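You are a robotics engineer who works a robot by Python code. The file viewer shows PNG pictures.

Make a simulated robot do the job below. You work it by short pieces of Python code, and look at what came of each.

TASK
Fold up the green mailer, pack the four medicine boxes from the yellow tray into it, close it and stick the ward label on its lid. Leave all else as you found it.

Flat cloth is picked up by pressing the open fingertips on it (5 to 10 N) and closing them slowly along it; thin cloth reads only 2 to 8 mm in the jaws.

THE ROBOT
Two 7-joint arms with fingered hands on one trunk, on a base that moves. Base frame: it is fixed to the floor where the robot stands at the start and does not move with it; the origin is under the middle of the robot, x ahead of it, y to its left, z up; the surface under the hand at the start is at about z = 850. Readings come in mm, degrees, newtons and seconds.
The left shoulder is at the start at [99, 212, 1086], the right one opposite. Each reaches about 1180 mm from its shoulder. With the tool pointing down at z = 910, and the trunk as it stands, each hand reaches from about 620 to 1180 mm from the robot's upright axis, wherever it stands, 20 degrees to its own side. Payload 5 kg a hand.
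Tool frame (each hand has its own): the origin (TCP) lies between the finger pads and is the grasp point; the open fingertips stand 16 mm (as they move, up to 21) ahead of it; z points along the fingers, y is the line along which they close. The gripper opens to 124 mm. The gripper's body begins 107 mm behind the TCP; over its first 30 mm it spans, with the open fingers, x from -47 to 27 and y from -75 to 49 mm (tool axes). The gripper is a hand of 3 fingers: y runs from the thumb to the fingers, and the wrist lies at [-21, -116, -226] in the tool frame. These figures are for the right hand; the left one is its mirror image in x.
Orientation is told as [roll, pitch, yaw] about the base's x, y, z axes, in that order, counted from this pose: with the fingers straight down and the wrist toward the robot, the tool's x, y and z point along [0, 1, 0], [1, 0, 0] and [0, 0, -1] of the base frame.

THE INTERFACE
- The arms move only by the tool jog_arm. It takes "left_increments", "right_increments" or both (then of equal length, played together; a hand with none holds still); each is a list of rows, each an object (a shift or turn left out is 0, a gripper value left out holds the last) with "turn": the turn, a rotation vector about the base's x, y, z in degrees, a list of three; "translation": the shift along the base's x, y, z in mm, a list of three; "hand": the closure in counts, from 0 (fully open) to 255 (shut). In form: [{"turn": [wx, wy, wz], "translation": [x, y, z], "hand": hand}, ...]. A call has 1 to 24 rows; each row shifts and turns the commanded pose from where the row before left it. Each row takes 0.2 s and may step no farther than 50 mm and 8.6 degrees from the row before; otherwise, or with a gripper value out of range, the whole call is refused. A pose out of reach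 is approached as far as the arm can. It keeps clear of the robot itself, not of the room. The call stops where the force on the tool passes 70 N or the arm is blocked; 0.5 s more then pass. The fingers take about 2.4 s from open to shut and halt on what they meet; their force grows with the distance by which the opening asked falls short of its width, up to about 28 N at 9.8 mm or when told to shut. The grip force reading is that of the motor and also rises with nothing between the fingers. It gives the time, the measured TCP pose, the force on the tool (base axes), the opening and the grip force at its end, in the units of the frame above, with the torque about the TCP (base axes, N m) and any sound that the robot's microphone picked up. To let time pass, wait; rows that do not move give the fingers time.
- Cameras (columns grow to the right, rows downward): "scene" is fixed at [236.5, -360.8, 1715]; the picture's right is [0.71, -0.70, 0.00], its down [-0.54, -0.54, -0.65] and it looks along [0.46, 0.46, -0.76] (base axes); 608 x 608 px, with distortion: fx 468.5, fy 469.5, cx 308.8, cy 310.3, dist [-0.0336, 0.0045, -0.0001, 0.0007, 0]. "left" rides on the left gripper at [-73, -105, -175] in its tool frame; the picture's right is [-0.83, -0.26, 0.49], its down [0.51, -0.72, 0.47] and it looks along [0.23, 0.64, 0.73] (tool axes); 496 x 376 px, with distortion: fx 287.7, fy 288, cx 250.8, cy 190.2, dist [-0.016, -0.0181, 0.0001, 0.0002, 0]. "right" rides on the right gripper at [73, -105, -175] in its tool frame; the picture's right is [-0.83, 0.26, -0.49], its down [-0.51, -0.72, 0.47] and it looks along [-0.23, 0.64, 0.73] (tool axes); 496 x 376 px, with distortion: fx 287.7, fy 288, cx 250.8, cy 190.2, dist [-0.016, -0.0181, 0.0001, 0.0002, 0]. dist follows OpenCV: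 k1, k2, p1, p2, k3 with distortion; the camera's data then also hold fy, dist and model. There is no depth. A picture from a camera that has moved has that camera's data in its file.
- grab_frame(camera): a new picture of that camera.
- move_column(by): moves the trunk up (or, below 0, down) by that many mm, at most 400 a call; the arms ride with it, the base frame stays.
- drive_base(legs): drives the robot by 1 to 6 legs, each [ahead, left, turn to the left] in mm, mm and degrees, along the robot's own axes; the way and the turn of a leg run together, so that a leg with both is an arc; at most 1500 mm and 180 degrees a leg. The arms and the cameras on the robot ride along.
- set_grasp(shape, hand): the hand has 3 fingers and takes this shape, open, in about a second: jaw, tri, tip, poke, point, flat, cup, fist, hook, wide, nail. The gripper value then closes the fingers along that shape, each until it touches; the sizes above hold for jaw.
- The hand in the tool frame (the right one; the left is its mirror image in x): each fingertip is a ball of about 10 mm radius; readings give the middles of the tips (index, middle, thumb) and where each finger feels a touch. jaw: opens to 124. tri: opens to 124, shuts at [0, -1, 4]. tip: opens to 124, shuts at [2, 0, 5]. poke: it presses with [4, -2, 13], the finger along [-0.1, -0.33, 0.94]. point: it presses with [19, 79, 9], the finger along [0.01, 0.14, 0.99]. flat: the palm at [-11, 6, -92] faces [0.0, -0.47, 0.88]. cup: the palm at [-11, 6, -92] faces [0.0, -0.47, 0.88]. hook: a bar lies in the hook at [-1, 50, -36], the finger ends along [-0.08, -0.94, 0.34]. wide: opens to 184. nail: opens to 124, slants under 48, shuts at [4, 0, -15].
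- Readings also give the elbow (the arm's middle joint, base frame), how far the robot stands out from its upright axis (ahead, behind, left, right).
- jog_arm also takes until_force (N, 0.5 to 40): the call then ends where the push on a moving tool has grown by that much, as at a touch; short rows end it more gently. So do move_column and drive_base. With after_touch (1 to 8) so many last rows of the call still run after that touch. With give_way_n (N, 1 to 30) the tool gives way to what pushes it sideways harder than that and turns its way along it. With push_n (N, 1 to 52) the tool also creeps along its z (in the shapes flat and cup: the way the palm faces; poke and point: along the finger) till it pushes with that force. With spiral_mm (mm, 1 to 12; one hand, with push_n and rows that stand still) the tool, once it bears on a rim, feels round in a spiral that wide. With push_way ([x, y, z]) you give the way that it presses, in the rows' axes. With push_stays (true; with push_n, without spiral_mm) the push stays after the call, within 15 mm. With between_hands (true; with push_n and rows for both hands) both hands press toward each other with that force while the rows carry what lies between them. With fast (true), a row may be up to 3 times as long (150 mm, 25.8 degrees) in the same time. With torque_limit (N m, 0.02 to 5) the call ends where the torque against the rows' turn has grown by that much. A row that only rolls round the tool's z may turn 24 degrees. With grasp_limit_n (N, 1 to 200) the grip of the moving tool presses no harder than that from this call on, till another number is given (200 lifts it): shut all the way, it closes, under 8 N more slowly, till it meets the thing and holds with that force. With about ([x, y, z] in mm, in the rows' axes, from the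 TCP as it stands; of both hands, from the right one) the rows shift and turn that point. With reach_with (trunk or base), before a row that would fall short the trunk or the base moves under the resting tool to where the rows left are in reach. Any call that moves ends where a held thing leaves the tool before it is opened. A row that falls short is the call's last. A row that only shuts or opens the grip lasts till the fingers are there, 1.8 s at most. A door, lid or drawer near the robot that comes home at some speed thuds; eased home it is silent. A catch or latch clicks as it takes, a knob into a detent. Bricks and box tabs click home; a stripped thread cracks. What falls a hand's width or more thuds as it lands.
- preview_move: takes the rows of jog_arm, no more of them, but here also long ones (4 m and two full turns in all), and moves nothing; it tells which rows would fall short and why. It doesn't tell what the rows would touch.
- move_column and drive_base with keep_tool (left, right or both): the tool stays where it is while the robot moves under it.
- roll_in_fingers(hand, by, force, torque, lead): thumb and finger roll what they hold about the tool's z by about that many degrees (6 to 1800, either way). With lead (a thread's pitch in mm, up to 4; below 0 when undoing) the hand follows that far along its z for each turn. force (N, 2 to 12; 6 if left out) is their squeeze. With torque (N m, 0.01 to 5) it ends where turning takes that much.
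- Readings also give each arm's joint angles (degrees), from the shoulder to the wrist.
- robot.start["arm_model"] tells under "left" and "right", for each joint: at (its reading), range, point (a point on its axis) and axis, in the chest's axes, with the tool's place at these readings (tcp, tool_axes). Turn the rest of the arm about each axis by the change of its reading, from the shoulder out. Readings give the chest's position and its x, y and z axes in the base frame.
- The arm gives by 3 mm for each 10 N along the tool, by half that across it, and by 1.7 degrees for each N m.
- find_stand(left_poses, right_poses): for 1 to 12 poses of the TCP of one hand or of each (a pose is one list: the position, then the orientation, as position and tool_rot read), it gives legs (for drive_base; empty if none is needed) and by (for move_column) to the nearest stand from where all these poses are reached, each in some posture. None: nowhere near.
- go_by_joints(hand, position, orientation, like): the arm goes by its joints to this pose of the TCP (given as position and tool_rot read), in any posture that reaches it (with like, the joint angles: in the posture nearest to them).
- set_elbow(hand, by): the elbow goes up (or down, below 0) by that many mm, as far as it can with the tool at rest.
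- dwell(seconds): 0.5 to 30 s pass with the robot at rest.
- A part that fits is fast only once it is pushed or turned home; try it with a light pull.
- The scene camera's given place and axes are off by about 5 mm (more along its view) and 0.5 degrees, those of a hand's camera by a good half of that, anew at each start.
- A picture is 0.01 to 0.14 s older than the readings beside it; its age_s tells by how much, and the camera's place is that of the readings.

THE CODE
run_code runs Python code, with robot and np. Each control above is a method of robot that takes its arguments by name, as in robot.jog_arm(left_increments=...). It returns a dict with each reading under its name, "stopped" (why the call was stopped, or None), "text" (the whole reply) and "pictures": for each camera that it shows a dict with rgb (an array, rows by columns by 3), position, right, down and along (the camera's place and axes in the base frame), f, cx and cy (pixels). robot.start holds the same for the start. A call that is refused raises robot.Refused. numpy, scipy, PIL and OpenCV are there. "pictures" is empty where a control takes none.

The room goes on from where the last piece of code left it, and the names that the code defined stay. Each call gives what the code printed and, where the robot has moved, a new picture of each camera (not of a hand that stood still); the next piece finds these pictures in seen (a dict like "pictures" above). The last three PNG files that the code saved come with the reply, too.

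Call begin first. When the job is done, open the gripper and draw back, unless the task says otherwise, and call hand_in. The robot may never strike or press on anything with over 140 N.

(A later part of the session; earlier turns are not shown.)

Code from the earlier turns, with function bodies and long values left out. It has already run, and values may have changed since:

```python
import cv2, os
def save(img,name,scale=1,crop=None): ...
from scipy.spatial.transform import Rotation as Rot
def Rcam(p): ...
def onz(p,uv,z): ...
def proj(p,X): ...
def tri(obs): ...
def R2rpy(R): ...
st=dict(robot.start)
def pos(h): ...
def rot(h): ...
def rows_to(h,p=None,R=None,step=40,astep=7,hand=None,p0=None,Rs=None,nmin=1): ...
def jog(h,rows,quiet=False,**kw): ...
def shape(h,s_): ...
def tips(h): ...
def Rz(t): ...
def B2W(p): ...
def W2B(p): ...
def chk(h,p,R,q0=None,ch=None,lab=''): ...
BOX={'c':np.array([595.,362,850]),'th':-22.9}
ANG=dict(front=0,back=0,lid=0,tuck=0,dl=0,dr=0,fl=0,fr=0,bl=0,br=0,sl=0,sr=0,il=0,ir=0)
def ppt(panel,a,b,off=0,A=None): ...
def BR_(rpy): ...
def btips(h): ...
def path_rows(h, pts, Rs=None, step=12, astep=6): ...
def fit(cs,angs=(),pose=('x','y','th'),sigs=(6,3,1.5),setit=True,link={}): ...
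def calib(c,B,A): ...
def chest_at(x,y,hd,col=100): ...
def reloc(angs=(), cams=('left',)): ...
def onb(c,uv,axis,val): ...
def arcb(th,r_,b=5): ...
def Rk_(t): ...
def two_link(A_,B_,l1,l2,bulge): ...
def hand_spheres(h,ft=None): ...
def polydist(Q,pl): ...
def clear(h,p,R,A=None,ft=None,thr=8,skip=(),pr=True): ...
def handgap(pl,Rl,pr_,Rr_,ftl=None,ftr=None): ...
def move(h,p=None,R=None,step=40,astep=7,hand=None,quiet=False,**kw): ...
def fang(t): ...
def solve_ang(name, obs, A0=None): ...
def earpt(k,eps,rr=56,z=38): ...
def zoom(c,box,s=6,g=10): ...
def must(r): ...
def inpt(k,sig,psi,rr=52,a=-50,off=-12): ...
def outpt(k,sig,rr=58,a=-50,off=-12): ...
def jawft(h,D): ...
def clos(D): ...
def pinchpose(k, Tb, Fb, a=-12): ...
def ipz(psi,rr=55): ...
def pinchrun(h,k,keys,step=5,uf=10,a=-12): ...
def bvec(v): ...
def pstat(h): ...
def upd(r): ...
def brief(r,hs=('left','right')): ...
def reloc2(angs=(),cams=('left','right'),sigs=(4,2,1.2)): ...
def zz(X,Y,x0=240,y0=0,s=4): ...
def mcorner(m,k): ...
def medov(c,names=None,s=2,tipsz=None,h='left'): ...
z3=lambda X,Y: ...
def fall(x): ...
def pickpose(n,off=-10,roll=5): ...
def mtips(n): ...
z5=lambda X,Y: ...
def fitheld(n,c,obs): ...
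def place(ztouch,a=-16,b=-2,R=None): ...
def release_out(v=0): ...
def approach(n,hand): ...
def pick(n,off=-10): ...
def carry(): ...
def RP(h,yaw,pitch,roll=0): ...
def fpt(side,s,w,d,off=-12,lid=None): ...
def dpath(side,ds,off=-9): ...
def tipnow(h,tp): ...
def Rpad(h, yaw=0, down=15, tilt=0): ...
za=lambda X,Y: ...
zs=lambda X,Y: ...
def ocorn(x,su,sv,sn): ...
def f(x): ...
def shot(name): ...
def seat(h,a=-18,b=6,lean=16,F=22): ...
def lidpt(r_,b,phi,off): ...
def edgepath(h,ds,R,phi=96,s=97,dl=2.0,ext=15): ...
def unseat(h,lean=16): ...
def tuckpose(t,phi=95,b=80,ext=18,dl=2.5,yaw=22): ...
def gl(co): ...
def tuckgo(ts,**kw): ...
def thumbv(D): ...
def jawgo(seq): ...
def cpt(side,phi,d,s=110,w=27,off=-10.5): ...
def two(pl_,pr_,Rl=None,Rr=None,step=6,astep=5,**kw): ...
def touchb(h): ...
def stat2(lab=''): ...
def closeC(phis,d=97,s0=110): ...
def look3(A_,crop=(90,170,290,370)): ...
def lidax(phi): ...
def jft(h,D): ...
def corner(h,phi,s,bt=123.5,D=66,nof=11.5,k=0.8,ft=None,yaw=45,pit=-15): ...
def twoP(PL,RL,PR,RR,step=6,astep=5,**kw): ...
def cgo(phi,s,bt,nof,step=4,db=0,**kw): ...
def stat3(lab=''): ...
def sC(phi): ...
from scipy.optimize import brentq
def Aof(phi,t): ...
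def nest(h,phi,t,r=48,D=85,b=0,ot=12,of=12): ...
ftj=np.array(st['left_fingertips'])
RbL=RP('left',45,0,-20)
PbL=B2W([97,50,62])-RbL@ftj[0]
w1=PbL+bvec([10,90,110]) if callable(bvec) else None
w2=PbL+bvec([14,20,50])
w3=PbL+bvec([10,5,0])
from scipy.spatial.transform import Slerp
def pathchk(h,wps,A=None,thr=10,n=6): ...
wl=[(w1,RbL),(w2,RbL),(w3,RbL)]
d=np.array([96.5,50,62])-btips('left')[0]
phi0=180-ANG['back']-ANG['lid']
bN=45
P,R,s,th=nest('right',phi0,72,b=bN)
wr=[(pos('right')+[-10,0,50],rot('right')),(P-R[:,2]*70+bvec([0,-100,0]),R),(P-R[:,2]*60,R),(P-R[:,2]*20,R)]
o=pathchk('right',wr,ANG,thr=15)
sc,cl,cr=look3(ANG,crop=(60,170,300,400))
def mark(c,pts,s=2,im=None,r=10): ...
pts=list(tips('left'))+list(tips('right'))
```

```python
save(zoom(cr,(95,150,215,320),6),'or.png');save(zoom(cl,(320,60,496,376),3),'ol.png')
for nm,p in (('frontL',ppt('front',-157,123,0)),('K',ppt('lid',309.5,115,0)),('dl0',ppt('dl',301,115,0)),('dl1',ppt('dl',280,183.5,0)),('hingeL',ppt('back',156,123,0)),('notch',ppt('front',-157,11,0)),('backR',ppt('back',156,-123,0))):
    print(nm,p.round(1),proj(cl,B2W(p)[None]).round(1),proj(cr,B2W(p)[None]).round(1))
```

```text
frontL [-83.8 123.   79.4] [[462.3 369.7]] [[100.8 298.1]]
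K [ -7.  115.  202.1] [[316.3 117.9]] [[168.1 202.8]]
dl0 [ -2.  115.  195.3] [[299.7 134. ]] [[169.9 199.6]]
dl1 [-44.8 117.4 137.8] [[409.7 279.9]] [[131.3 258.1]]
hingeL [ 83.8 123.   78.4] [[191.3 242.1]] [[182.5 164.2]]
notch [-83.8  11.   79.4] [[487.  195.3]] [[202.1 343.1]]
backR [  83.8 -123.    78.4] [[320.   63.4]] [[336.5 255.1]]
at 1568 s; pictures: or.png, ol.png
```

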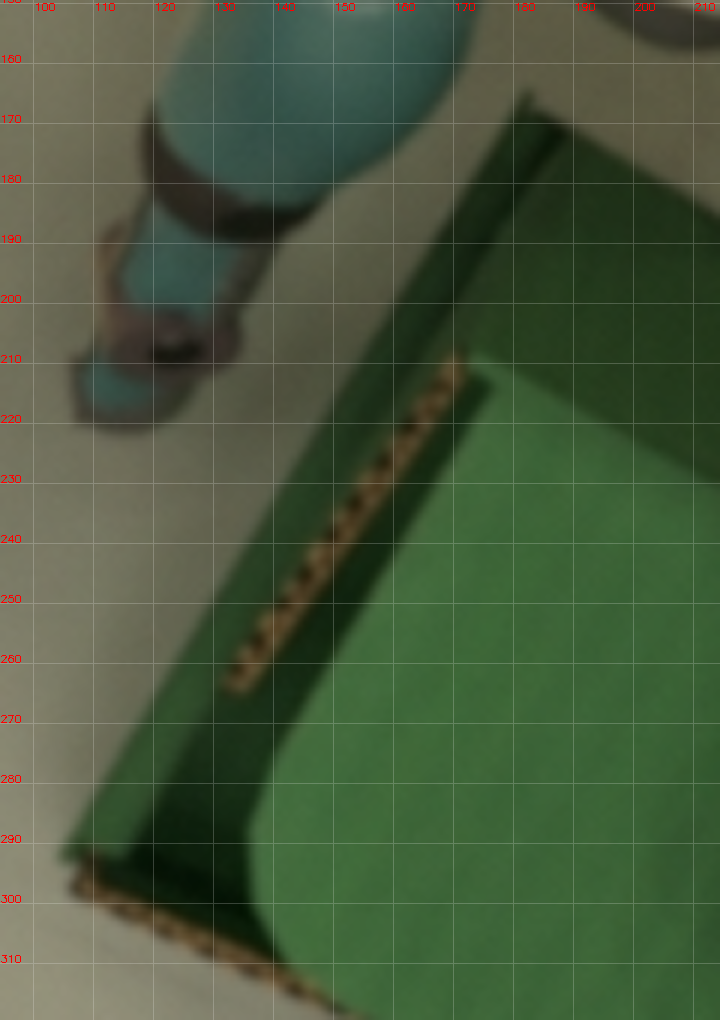

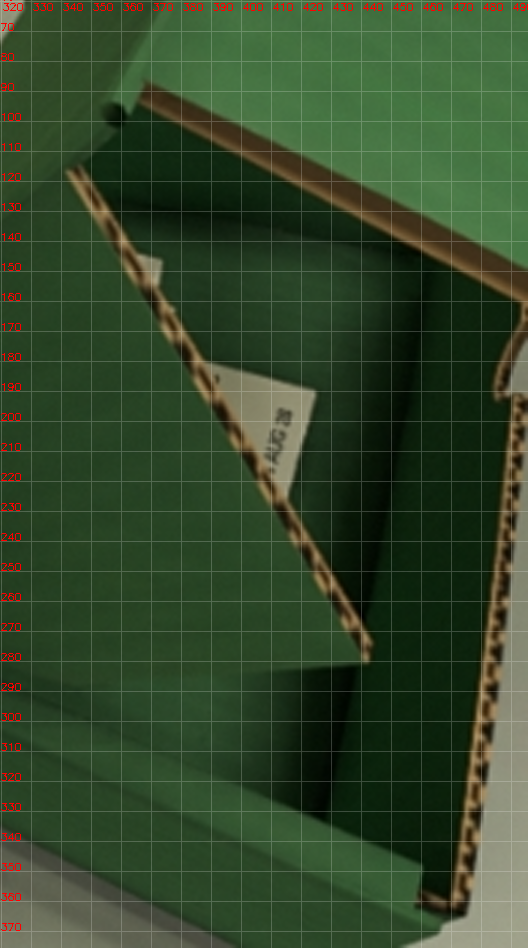

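```python
for nm,ul,ur,p in (('frontL',(472,363),(107,297),ppt('front',-157,123,0)),('K',(358,98),(172.5,209),ppt('lid',309.5,115,0)),('dl0',(344,116),(171,209),ppt('dl',301,115,0)),('dl1',(442,279),(133.5,264),ppt('dl',280,183.5,0))):
    X,e=tri([(cl,ul),(cr,ur)]);print(nm,W2B(X).round(1),p.round(1),np.round(e,1),'onzL',W2B(onz(cl,ul,850+p[2])).round(1),'onzR',W2B(onz(cr,ur,850+p[2])).round(1))
for nm,c,uv in (('notchL',cl,(492,192)),('backR',cl,(330,60)),('hingeL',cr,(183,165)),('hinge line L',cl,(250,178)),('hinge line L2',cl,(221,217)),('hinge line R',cr,(225,192))):
    print(nm,W2B(onz(c,uv,929.4)).round(1))
```

```text
frontL [-82.  120.   90.2] [-83.8 123.   79.4] [2.2 2.2] onzL [-87.3 118.1  79.4] onzR [-80.7 118.5  79.4]
K [-13.6 110.3 207.3] [ -7.  115.  202.1] [2.4 2.4] onzL [-14.4 104.  202.1] onzR [ -9.4 110.2 202.1]
dl0 [-11.5 111.  201.5] [ -2.  115.  195.3] [1.6 1.6] onzL [-11.  103.8 195.3] onzR [ -7.9 110.9 195.3]
dl1 [-51.1 114.7 145.1] [-44.8 117.4 137.8] [2.6 2.6] onzL [-54.9 112.3 137.8] onzR [-48.2 113.3 137.8]
notchL [-86.4   7.   79.4]
backR [  74.9 -130.3   79.4]
hingeL [ 82.8 121.9  79.4]
hinge line L [73.2 55.6 79.4]
hinge line L2 [74.7 96.7 79.4]
hinge line R [80.1 60.7 79.4]
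at 1568 s; pictures: none, as the robot has not moved
```

```python
BOX['c']=B2W([0,-3,0]);ANG['back']=90.5;ANG['lid']=180-90.5-54.4;ANG['tuck']=72
for t in (98,102,105,108):
    ph=brentq(lambda p:ppt('tuck',381,0,-1.5,Aof(p,t))[2]-79.4,10,45);print(t,round(ph,1),ppt('tuck',381,0,-1.5,Aof(ph,t)).round(1))
d=np.array([92,50,62])-btips('left')[0];move('left',pos('left')+bvec(d),RbL,step=3)
bN=48
def nestgo(seq,step=4,r=48,D=85,**kw):
    PR=[nest('right',p,t,r=r,D=D,b=bN)[:2] for p,t in seq]
    return jog('right',path_rows('right',[x[0] for x in PR],[x[1] for x in PR],step,3),**kw)
def state(lab=''):
    r=upd(robot.dwell(seconds=.6));Rb=Rz(BOX['th'])
    for h in ('left','right'):
        t=st.get(h+'_touch') or [None]*3
        print(lab,h[0],'F',(np.array(r[h+'_mean force'])@Rb).round(1),'tips',btips(h).round(1).tolist(),'touch',[None if x is None else W2B(pos(h)+rot(h)@np.array(x)).round().tolist() for x in t])
state('pre')
nestgo([(54.4,72)],step=3);state('54/72')
nestgo([(53,78),(50,82)],step=3);state('50/82')
nestgo([(45,86),(40,90)],step=3);state('40/90')
sc,cl,cr=look3(Aof(40,90),crop=(60,170,300,400))
```

```text
98 26.4 [-83.2   0.   79.4]
102 27.0 [-78.4   0.   79.4]
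105 27.3 [-74.8   0.   79.4]
108 27.6 [-71.1   0.   79.4]
L: p[613.4 493.8 910.8] r[-19.7   0.  -45.4] F[ 0.  -0.4 -0.2] w117.0 g0.1 | 
pre l F [0.4 0.1 0.4] tips [[90.7, 50.4, 60.6], [107.1, 65.3, 51.5], [-5.0, 156.9, 58.3]] touch [None, None, None]
pre r F [-0.1 -0.  -0.3] tips [[31.1, 55.2, 196.3], [31.5, 32.5, 195.9], [-51.5, 47.7, 216.5]] touch [None, None, None]
R: p[ 550.2  432.7 1043.3] r[-0.1 13.9 -0.3] F[0.3 0.1 0.1] w64.9 g0.1 | 
54/72 l F [-0.1  0.  -0.4] tips [[90.3, 50.3, 61.9], [106.7, 65.2, 52.8], [-5.4, 156.8, 59.6]] touch [None, None, None]
54/72 r F [ 0.4 -0.1  0.2] tips [[22.5, 53.4, 178.7], [22.9, 30.7, 178.6], [-59.9, 46.5, 200.1]] touch [None, None, None]
R: p[ 542.8  436.1 1031.7] r[ 0.2  6.3 -0.1] F[-1.   0.7  1.3] w64.9 g0.2 T--x | 
50/82 l F [-0.1 -0.3 -0.1] tips [[89.9, 50.0, 62.4], [106.3, 64.9, 53.3], [-5.8, 156.5, 60.1]] touch [None, None, None]
50/82 r F [-0.6 -0.2  1.5] tips [[16.8, 57.0, 172.1], [17.2, 34.3, 172.0], [-67.7, 49.8, 182.3]] touch [None, None, [-62.0, 50.0, 174.0]]
R: p[ 532.1  434.7 1006.8] r[-0.1 -5.8 -0.2] F[-1.7 -0.7  1.2] w64.9 g0.1 T--x | 
40/90 l F [ 0.   0.3 -0.2] tips [[89.7, 49.4, 61.5], [106.1, 64.2, 52.3], [-5.8, 156.1, 59.4]] touch [None, None, None]
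40/90 r F [-1.2  0.2  1.7] tips [[7.3, 55.3, 156.1], [7.7, 32.6, 156.2], [-77.5, 48.3, 148.4]] touch [None, None, [-71.0, 48.0, 144.0]]
at 1580 s; pictures: scene, right, left, os.png, ol.png, or.png
```

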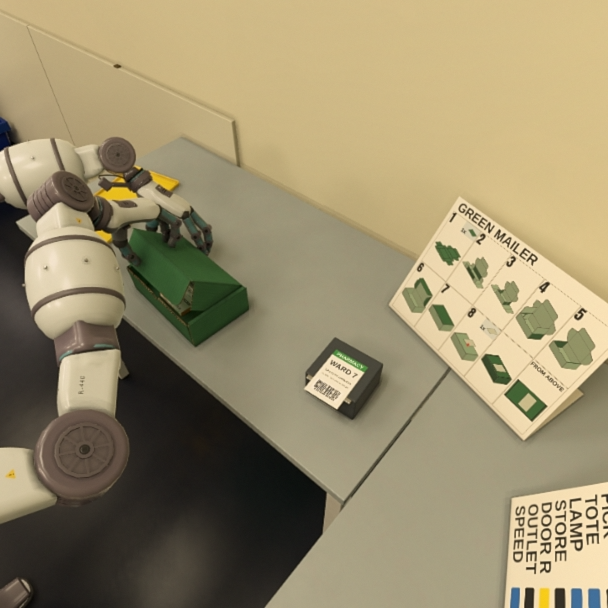

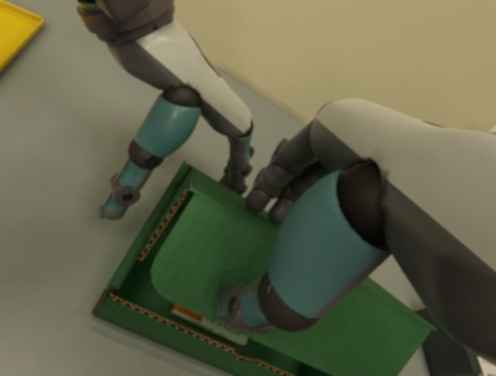

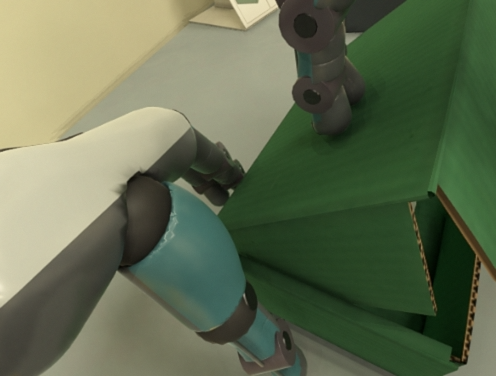

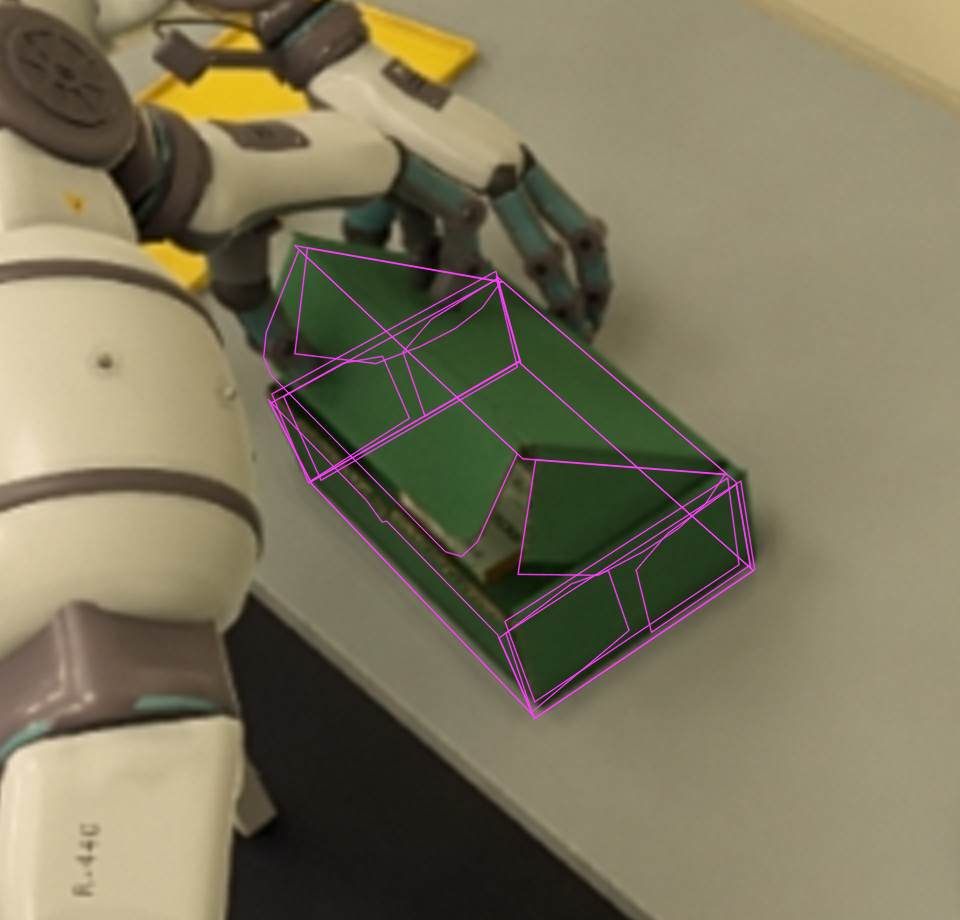

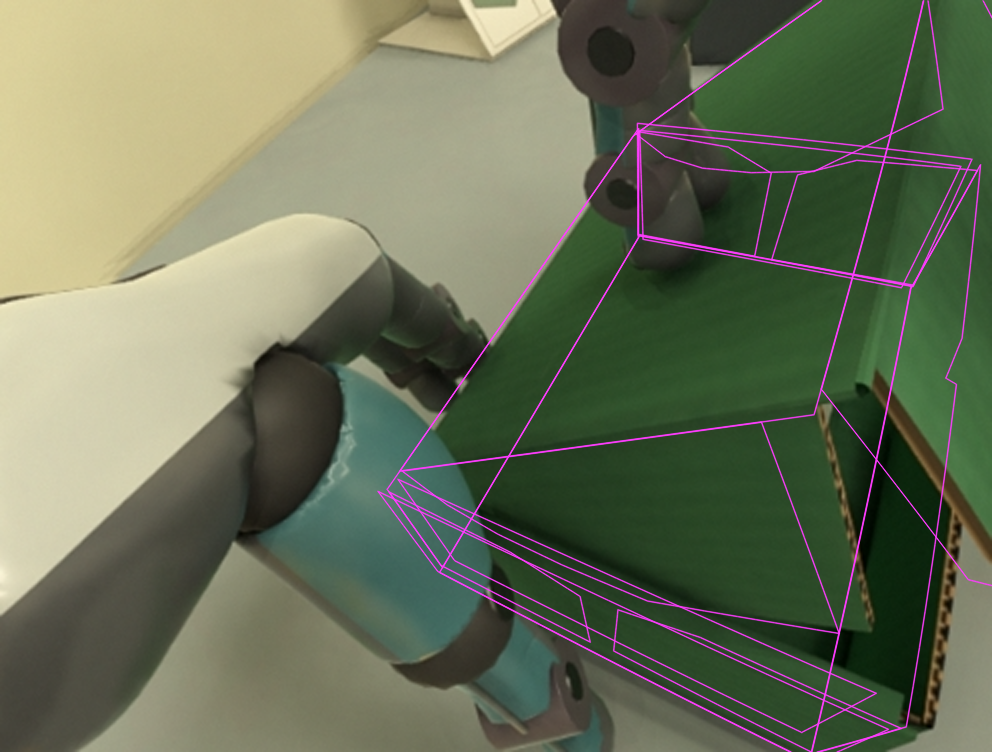

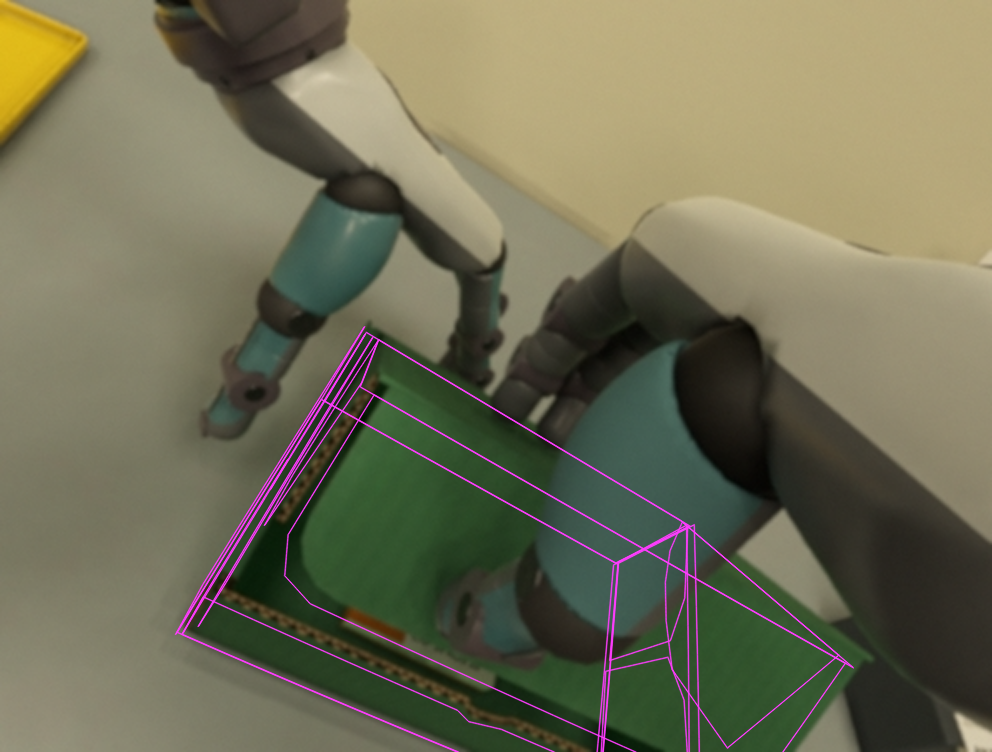

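```python
nestgo([(37,96),(35,101)],step=3);state('35/101')
nestgo([(33,105),(31.5,107)],step=3);state('31.5/107')
sc,cl,cr=look3(Aof(31.5,103),crop=(60,170,300,400))
save(zoom(cl,(380,200,496,376),5),'ol.png')
```

```text
R: p[528.8 434.4 990.5] r[  0.  -12.4   0.4] F[-1.7 -0.5  2.4] w64.8 g0.0 T--x | 
35/101 l F [ 0.8  0.1 -0.2] tips [[88.0, 50.1, 62.3], [106.2, 64.0, 52.1], [-5.7, 155.8, 59.4]] touch [[80.0, 49.0, 61.0], None, None]
35/101 r F [-2.   0.3  1.8] tips [[3.4, 55.3, 144.8], [4.0, 32.6, 144.9], [-80.4, 47.0, 127.0]] touch [None, None, [-71.0, 47.0, 123.0]]
R: p[532.1 435.5 981.4] r[  0.  -15.7   0. ] F[-3.   0.3  2.5] w65.5 g0.0 T--x | 
31.5/107 l F [ 2.8 -0.6  0.5] tips [[82.6, 54.9, 60.0], [107.3, 64.2, 53.1], [-5.1, 155.4, 60.1]] touch [[75.0, 55.0, 60.0], None, None]
31.5/107 r F [-3.3  0.2  1.3] tips [[6.6, 56.2, 137.7], [7.1, 33.5, 137.8], [-75.3, 49.5, 116.2]] touch [None, None, [-67.0, 48.0, 115.0]]
at 1588 s; pictures: scene, right, os.png, or.png, ol.png
```

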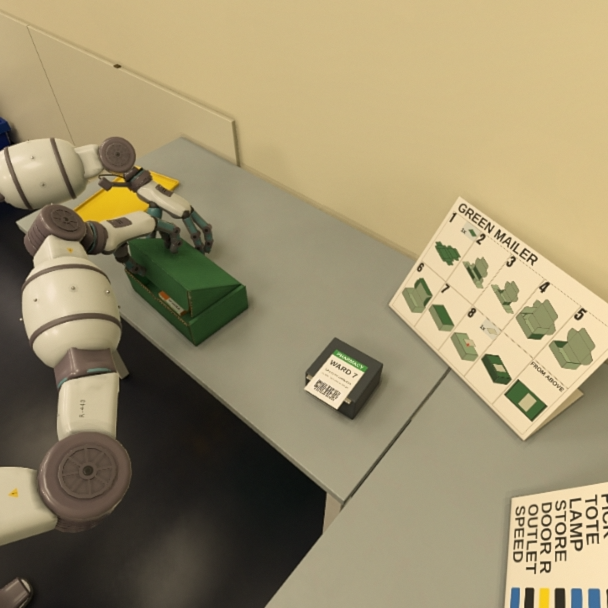

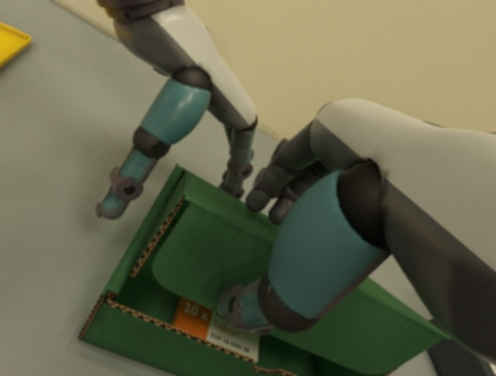

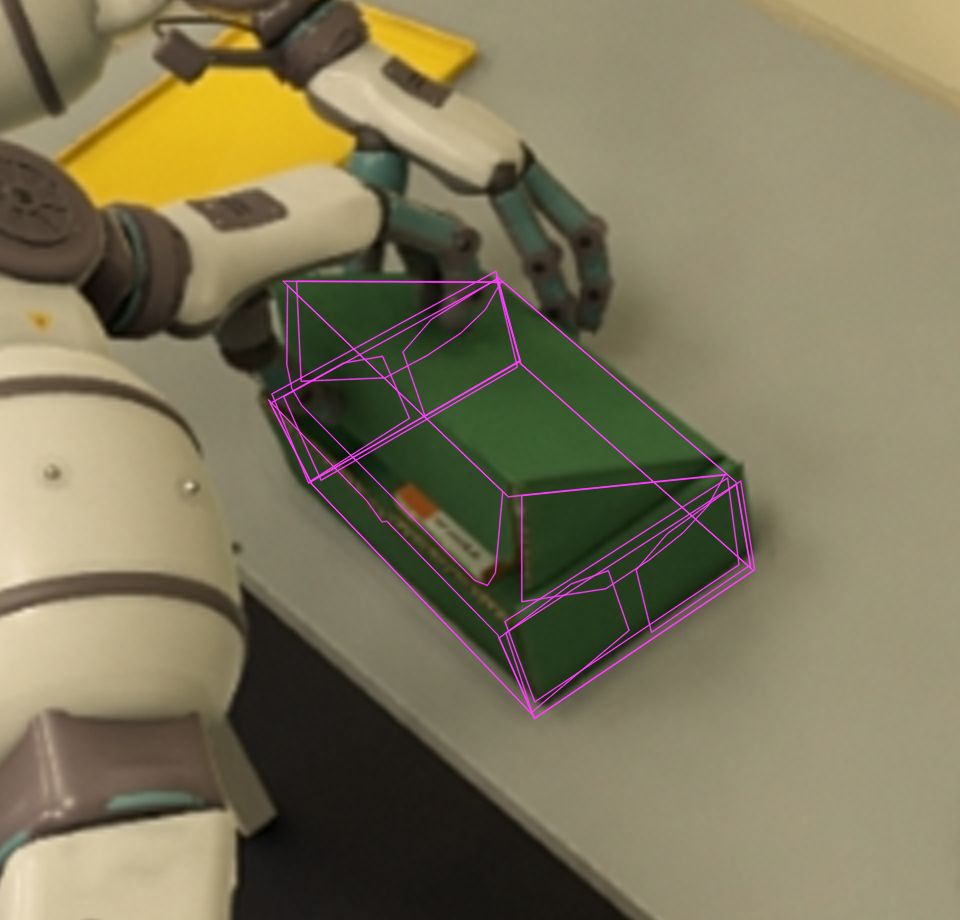

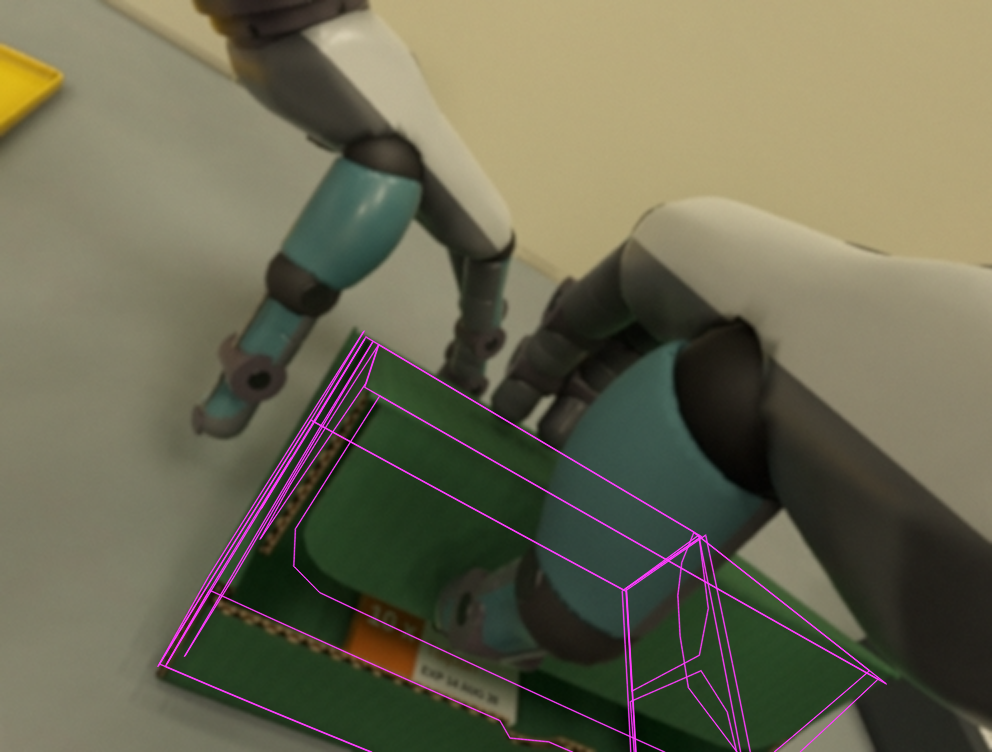

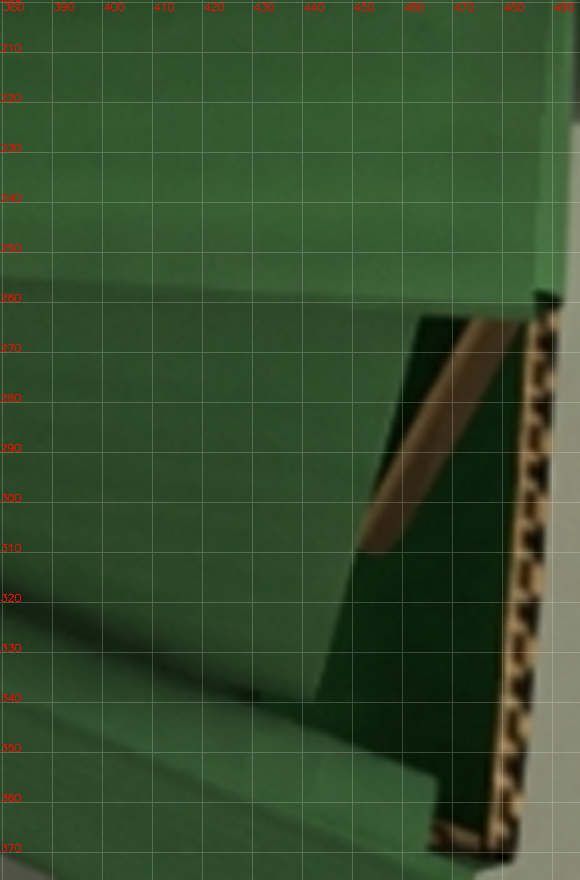

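```python
BOX['c']=B2W([-5,1,0])
nestgo([(29,108),(26,105)],step=3,until_force=5);state('26/105')
nestgo([(23,103)],step=3,until_force=4);state('23/103')
sc,cl,cr=look3(Aof(23,100),crop=(60,170,300,400))
save(zoom(cl,(380,200,496,376),5),'ol.png')
```

```text
R: p[523.1 435.6 969.7] r[  0.  -21.6   0. ] F[-0.9 -0.2  2.5] w64.6 g0.1 Txxx | 
26/105 l F [0.9 0.4 0.1] tips [[88.7, 54.3, 58.7], [112.6, 63.5, 52.2], [0.5, 155.1, 59.2]] touch [None, None, None]
26/105 r F [-0.8 -0.5  1.5] tips [[1.1, 56.6, 130.3], [2.0, 33.0, 130.6], [-78.8, 47.8, 100.1]] touch [[-2.0, 56.0, 123.0], [-1.0, 31.0, 122.0], [-70.0, 47.0, 99.0]]
R: p[516.9 435.6 964.1] r[  0.  -24.3  -0.3] F[0.9 0.4 2.9] w65.0 g0.1 Txxx | 
23/103 l F [ 0.  -0.3  0.1] tips [[94.6, 48.3, 60.6], [112.7, 63.7, 52.2], [0.6, 155.3, 59.2]] touch [None, None, None]
23/103 r F [0.7 0.6 2.8] tips [[-4.7, 55.7, 126.7], [-5.0, 31.8, 126.8], [-83.3, 47.9, 93.2]] touch [[-9.0, 56.0, 119.0], [-4.0, 28.0, 117.0], [-76.0, 49.0, 89.0]]
at 1594 s; pictures: scene, right, os.png, or.png, ol.png
```

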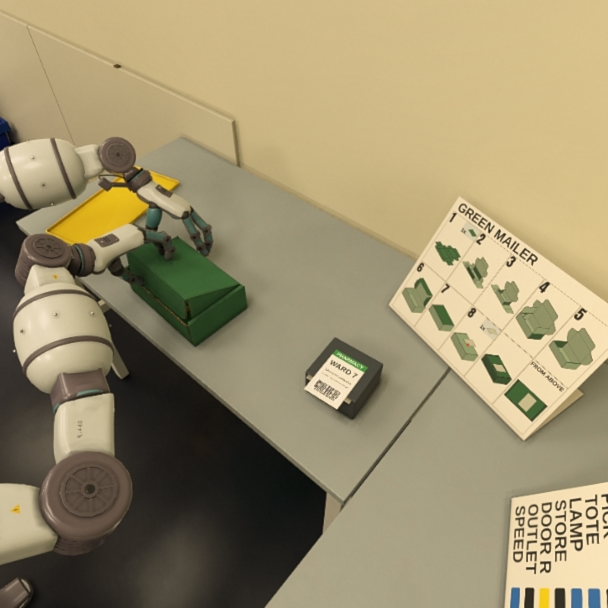

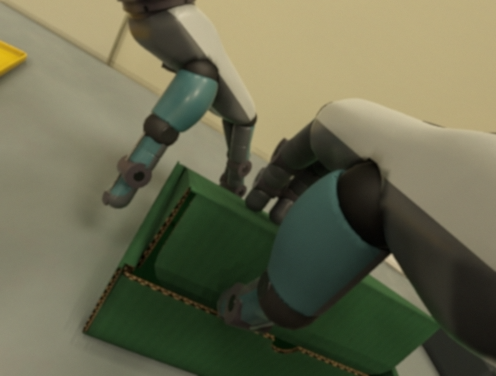

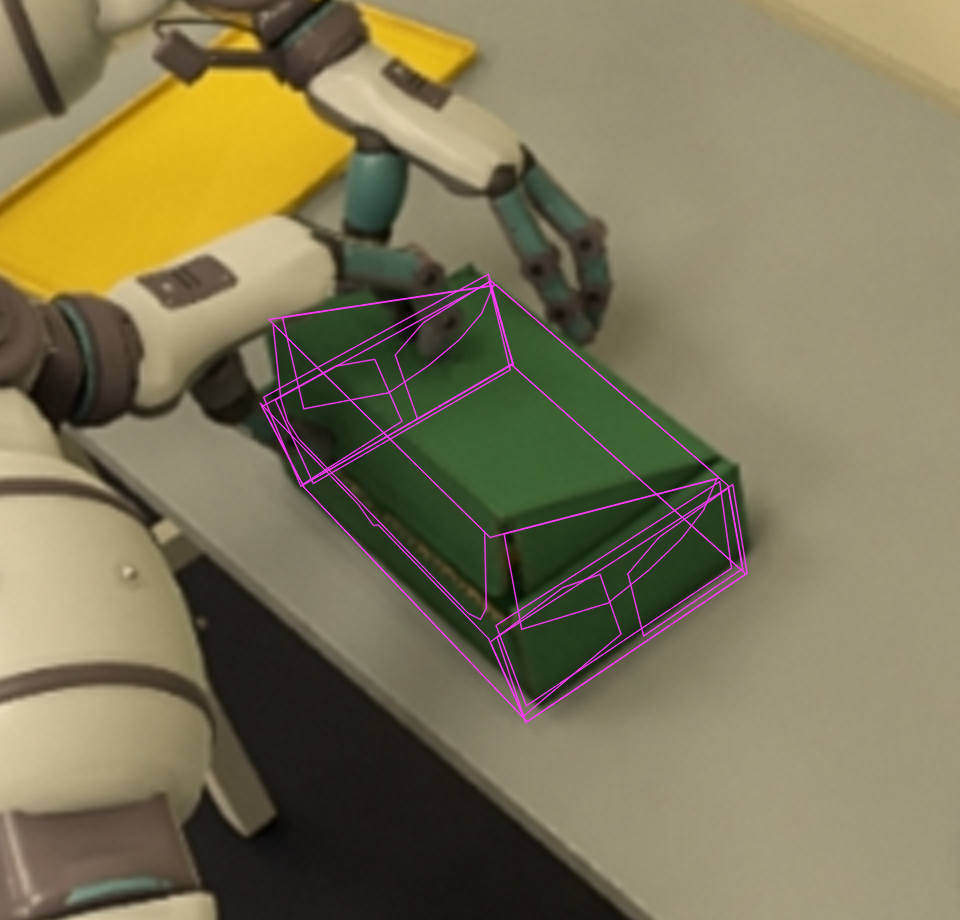

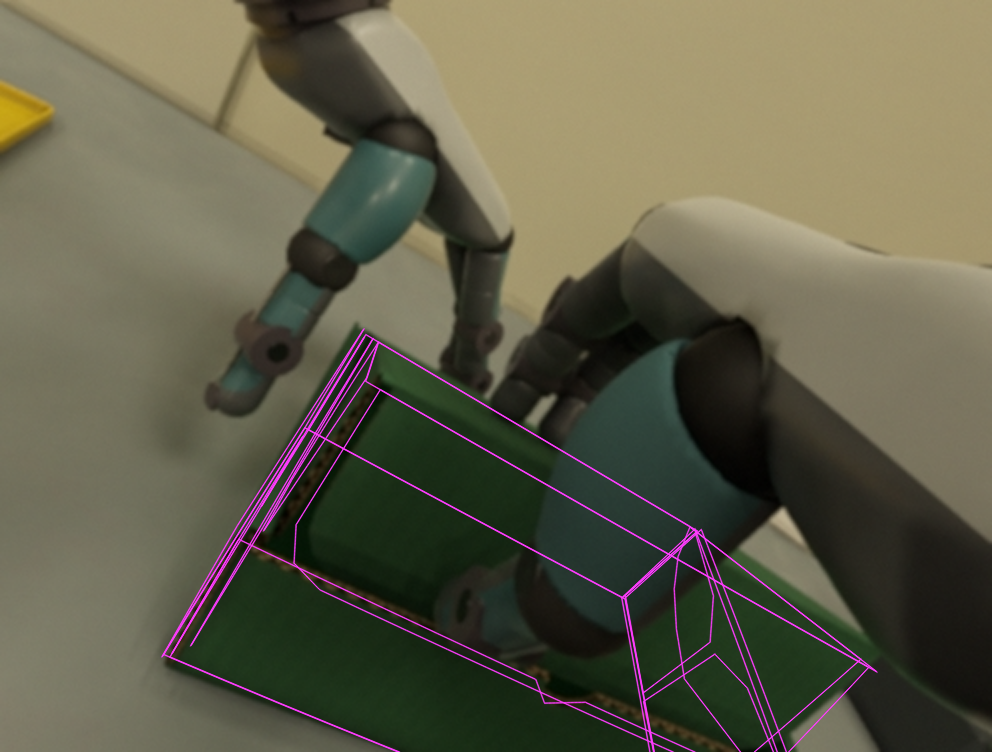

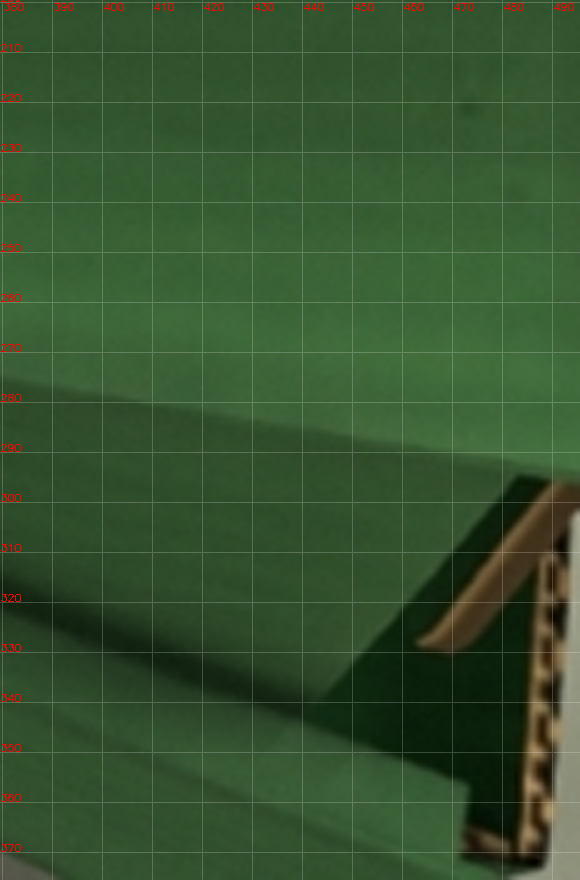

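```python
seq=[]
for ph,t in ((21,101),(18.5,99),(16,97)):
    r_=brentq(lambda r:nest('right',ph,t,r=r,b=bN,of=10)[3][2]-94.5,5,70);P,R,s,th=nest('right',ph,t,r=r_,b=bN,of=10);print(ph,t,round(r_,1),round(s),th.round(1),R2rpy(R));seq.append((P,R))
for P,R in seq:
    r=jog('right',path_rows('right',[P],[R],3,2),until_force=5);state()
    if r['stopped']: break
sc,cl,cr=look3(Aof(16,95),crop=(60,170,300,400))
save(zoom(cl,(380,200,496,376),5),'ol.png')
```

```text
21 101 41.7 91 [-84.   48.   94.5] [  0.  -18.8  -0.1]
18.5 99 35.2 89 [-84.9  48.   94.5] [  0.  -15.7  -0.1]
16 97 28.5 87 [-85.5  48.   94.5] [  0.  -12.9  -0.1]
R: p[519.  435.4 962.3] r[  0.1 -18.8  -0.2] F[-1.7  0.   3.9] w63.8 g0.0 T-xx | 
 l F [-0.4  0.3  0.2] tips [[94.5, 48.2, 60.8], [112.6, 63.6, 52.4], [0.5, 155.2, 59.4]] touch [None, None, None]
 r F [-1.4  0.1  2.6] tips [[-2.0, 56.3, 121.3], [-1.1, 32.1, 120.8], [-82.7, 47.8, 95.4]] touch [None, [-0.0, 26.0, 110.0], [-74.0, 48.0, 94.0]]
R: p[518.7 435.5 961.9] r[ -0.3 -16.   -0.3] F[-1.8 -0.6  2.2] w64.9 g0.0 T-xx | 
 l F [ 0.1 -0.  -0.1] tips [[92.6, 46.8, 60.6], [110.7, 62.2, 52.2], [-1.4, 153.8, 59.2]] touch [None, None, None]
 r F [-0.4 -0.8  3.2] tips [[-2.0, 56.1, 118.7], [-2.4, 32.8, 118.5], [-83.7, 47.4, 96.7]] touch [None, [-1.0, 28.0, 107.0], [-74.0, 49.0, 96.0]]
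R: p[517.4 436.3 956.3] r[  0.  -12.9  -0.1] F[-1.2  0.   2.6] w64.5 g0.0 T-xx | 
 l F [ 0.1  0.1 -0.2] tips [[92.5, 46.8, 60.6], [110.6, 62.2, 52.2], [-1.5, 153.8, 59.2]] touch [None, None, None]
 r F [-1.5 -0.1  3.2] tips [[-2.9, 57.1, 111.1], [-4.1, 32.8, 110.8], [-86.3, 48.4, 92.1]] touch [None, [-2.0, 29.0, 100.0], [-75.0, 49.0, 93.0]]
at 1599 s; pictures: scene, right, os.png, or.png, ol.png
```

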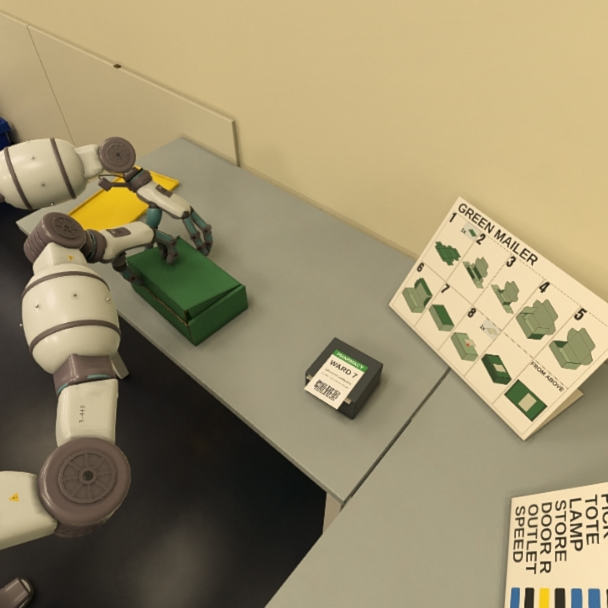

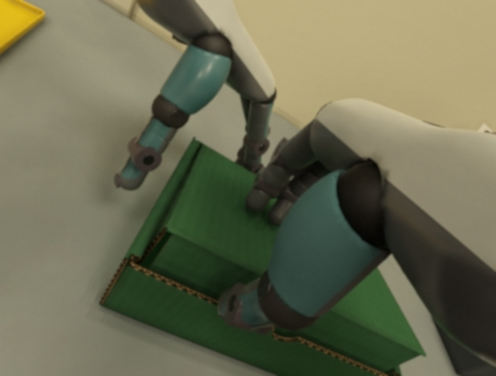

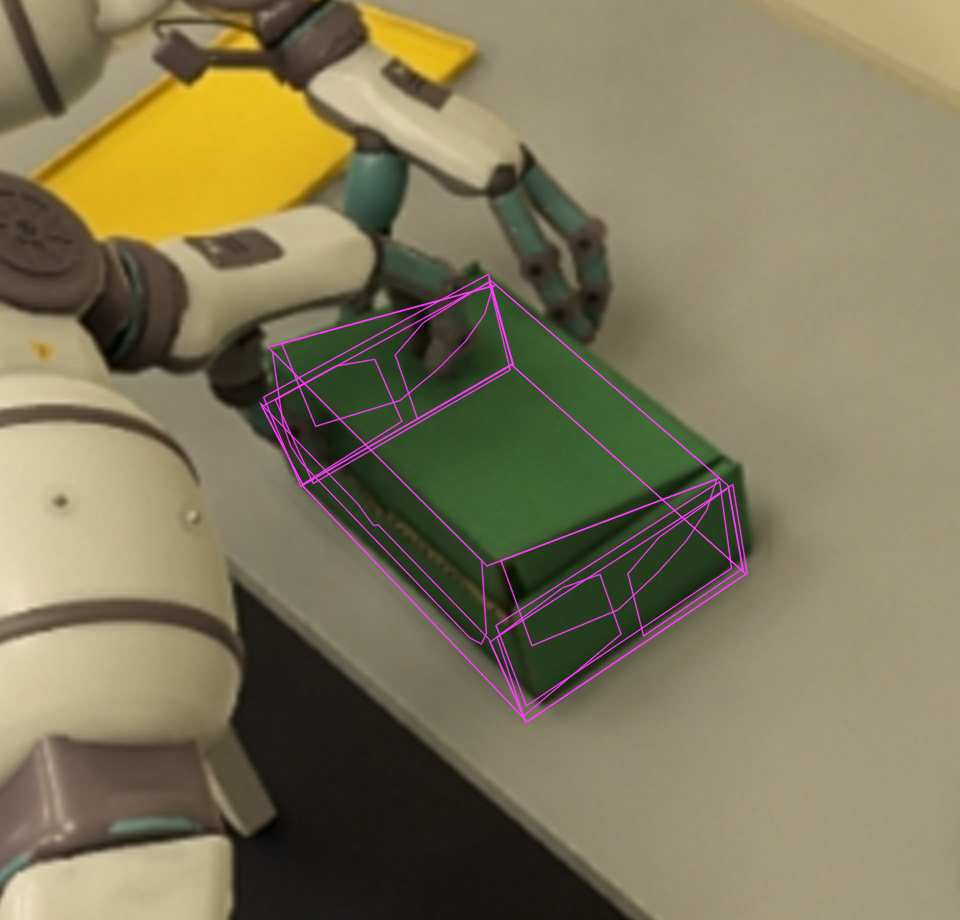

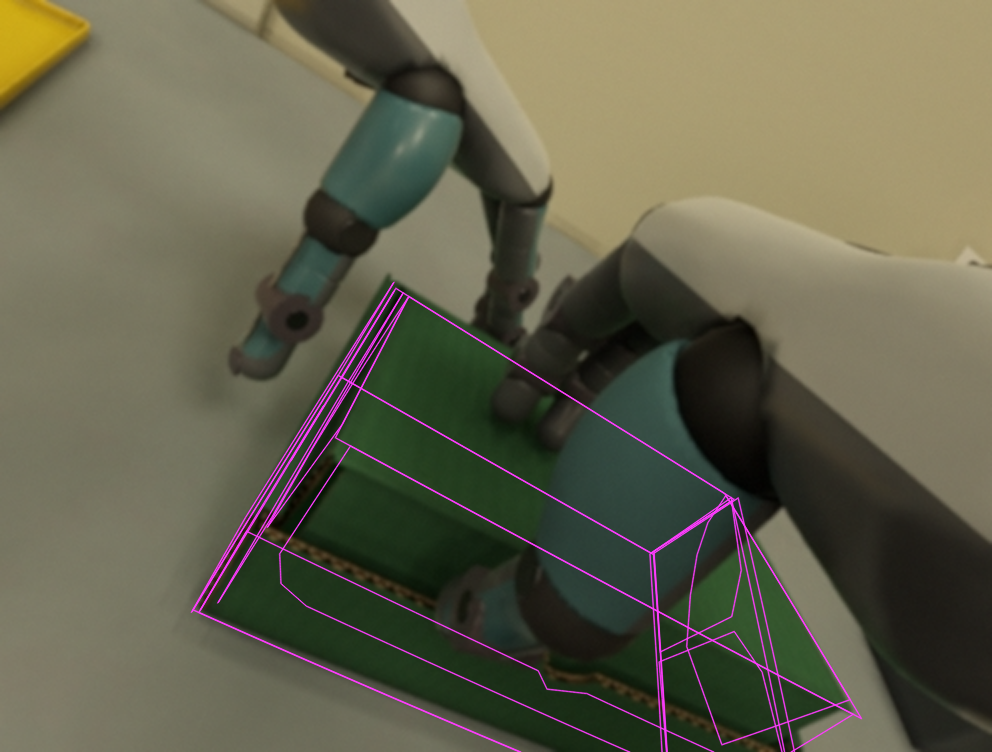

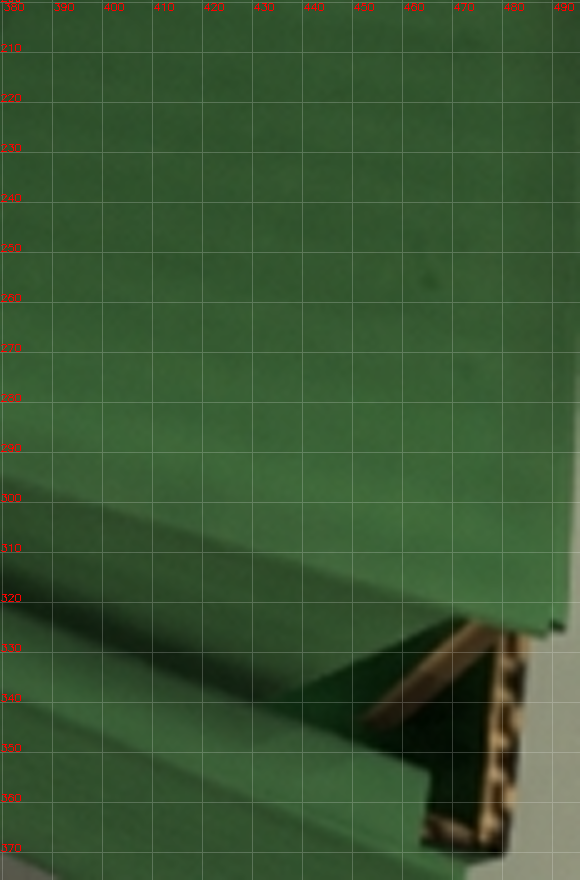

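```python
def fmid(h,D): f=jft(h,D);return (f[0]+f[1])/2
F0=btips('right')[:2].mean(0);R_=rot('right');rows=[];p0=pos('right')
Dcur=85
for D in (89,93,97,101,105):
    p=B2W(F0)-R_@fmid('right',D);rows+=rows_to('right',p,R_,10,5,clos(D),p0=p0,Rs=R_);p0=p
jog('right',rows);state('open')
def press(ph,pitch,s=88,b=45,D=105,**kw):
    R=BR_([0,pitch,0]);pb=lidpt(s,b,ph,-11)
    return jog('right',path_rows('right',[B2W(pb)-R@fmid('right',D)],[R],2.5,2),**kw)
for ph,pt in ((11,-4),(7,4),(3,9)):
    r=press(ph,pt,until_force=8);state(str(ph))
    if r['stopped']: break
sc,cl,cr=look3(Aof(3,90),crop=(60,170,300,400))
```

```text
R: p[508.4 434.9 953.8] r[  0.1 -12.6  -0.1] F[0.1 0.5 0. ] w85.8 g0.1 | 
open l F [ 0.5 -0.3 -0. ] tips [[92.9, 46.8, 60.3], [111.0, 62.2, 51.9], [-1.1, 153.8, 58.9]] touch [None, None, None]
open r F [0.3 0.1 0. ] tips [[-1.7, 56.3, 110.8], [-0.3, 31.2, 110.6], [-105.8, 47.6, 88.6]] touch [None, None, None]
R: p[504.5 437.  957.7] r[-0.1 -4.2 -0.2] F[2.  1.  2.2] w86.5 g0.1 T-x- | 
11 l F [ 0.1 -0.1 -0.2] tips [[92.8, 46.8, 60.3], [110.9, 62.2, 51.9], [-1.2, 153.8, 58.9]] touch [None, None, None]
11 r F [ 1.4 -0.1  2.4] tips [[-5.5, 58.5, 106.8], [-4.5, 34.3, 106.8], [-111.7, 50.0, 99.8]] touch [None, [-5.0, 34.0, 95.0], None]
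R: p[503.5 435.8 960.2] r[-0.1  3.8  0.1] F[0.3 0.9 1.1] w85.2 g0.0 T-x- | 
7 l F [ 0.2 -0.3  0.1] tips [[92.7, 46.8, 60.4], [110.8, 62.2, 52.0], [-1.3, 153.8, 59.0]] touch [None, None, None]
7 r F [-0.3 -0.3  1.8] tips [[-6.9, 57.0, 102.5], [-7.1, 32.1, 102.4], [-113.0, 48.1, 110.2]] touch [None, [-9.0, 35.0, 91.0], None]
R: p[505.1 436.  956.8] r[ 0.   9.4 -0.2] F[0.1 0.  1.9] w86.5 g0.0 T-x- | 
3 l F [ 0.2 -0.1 -0.4] tips [[92.8, 46.7, 60.4], [110.9, 62.1, 52.0], [-1.2, 153.7, 59.0]] touch [None, None, None]
3 r F [ 0.3 -0.5  2.6] tips [[-7.7, 57.6, 94.5], [-7.2, 33.3, 94.8], [-112.6, 49.1, 112.5]] touch [None, [-8.0, 37.0, 84.0], None]
at 1607 s; pictures: scene, right, os.png, ol.png, or.png
```

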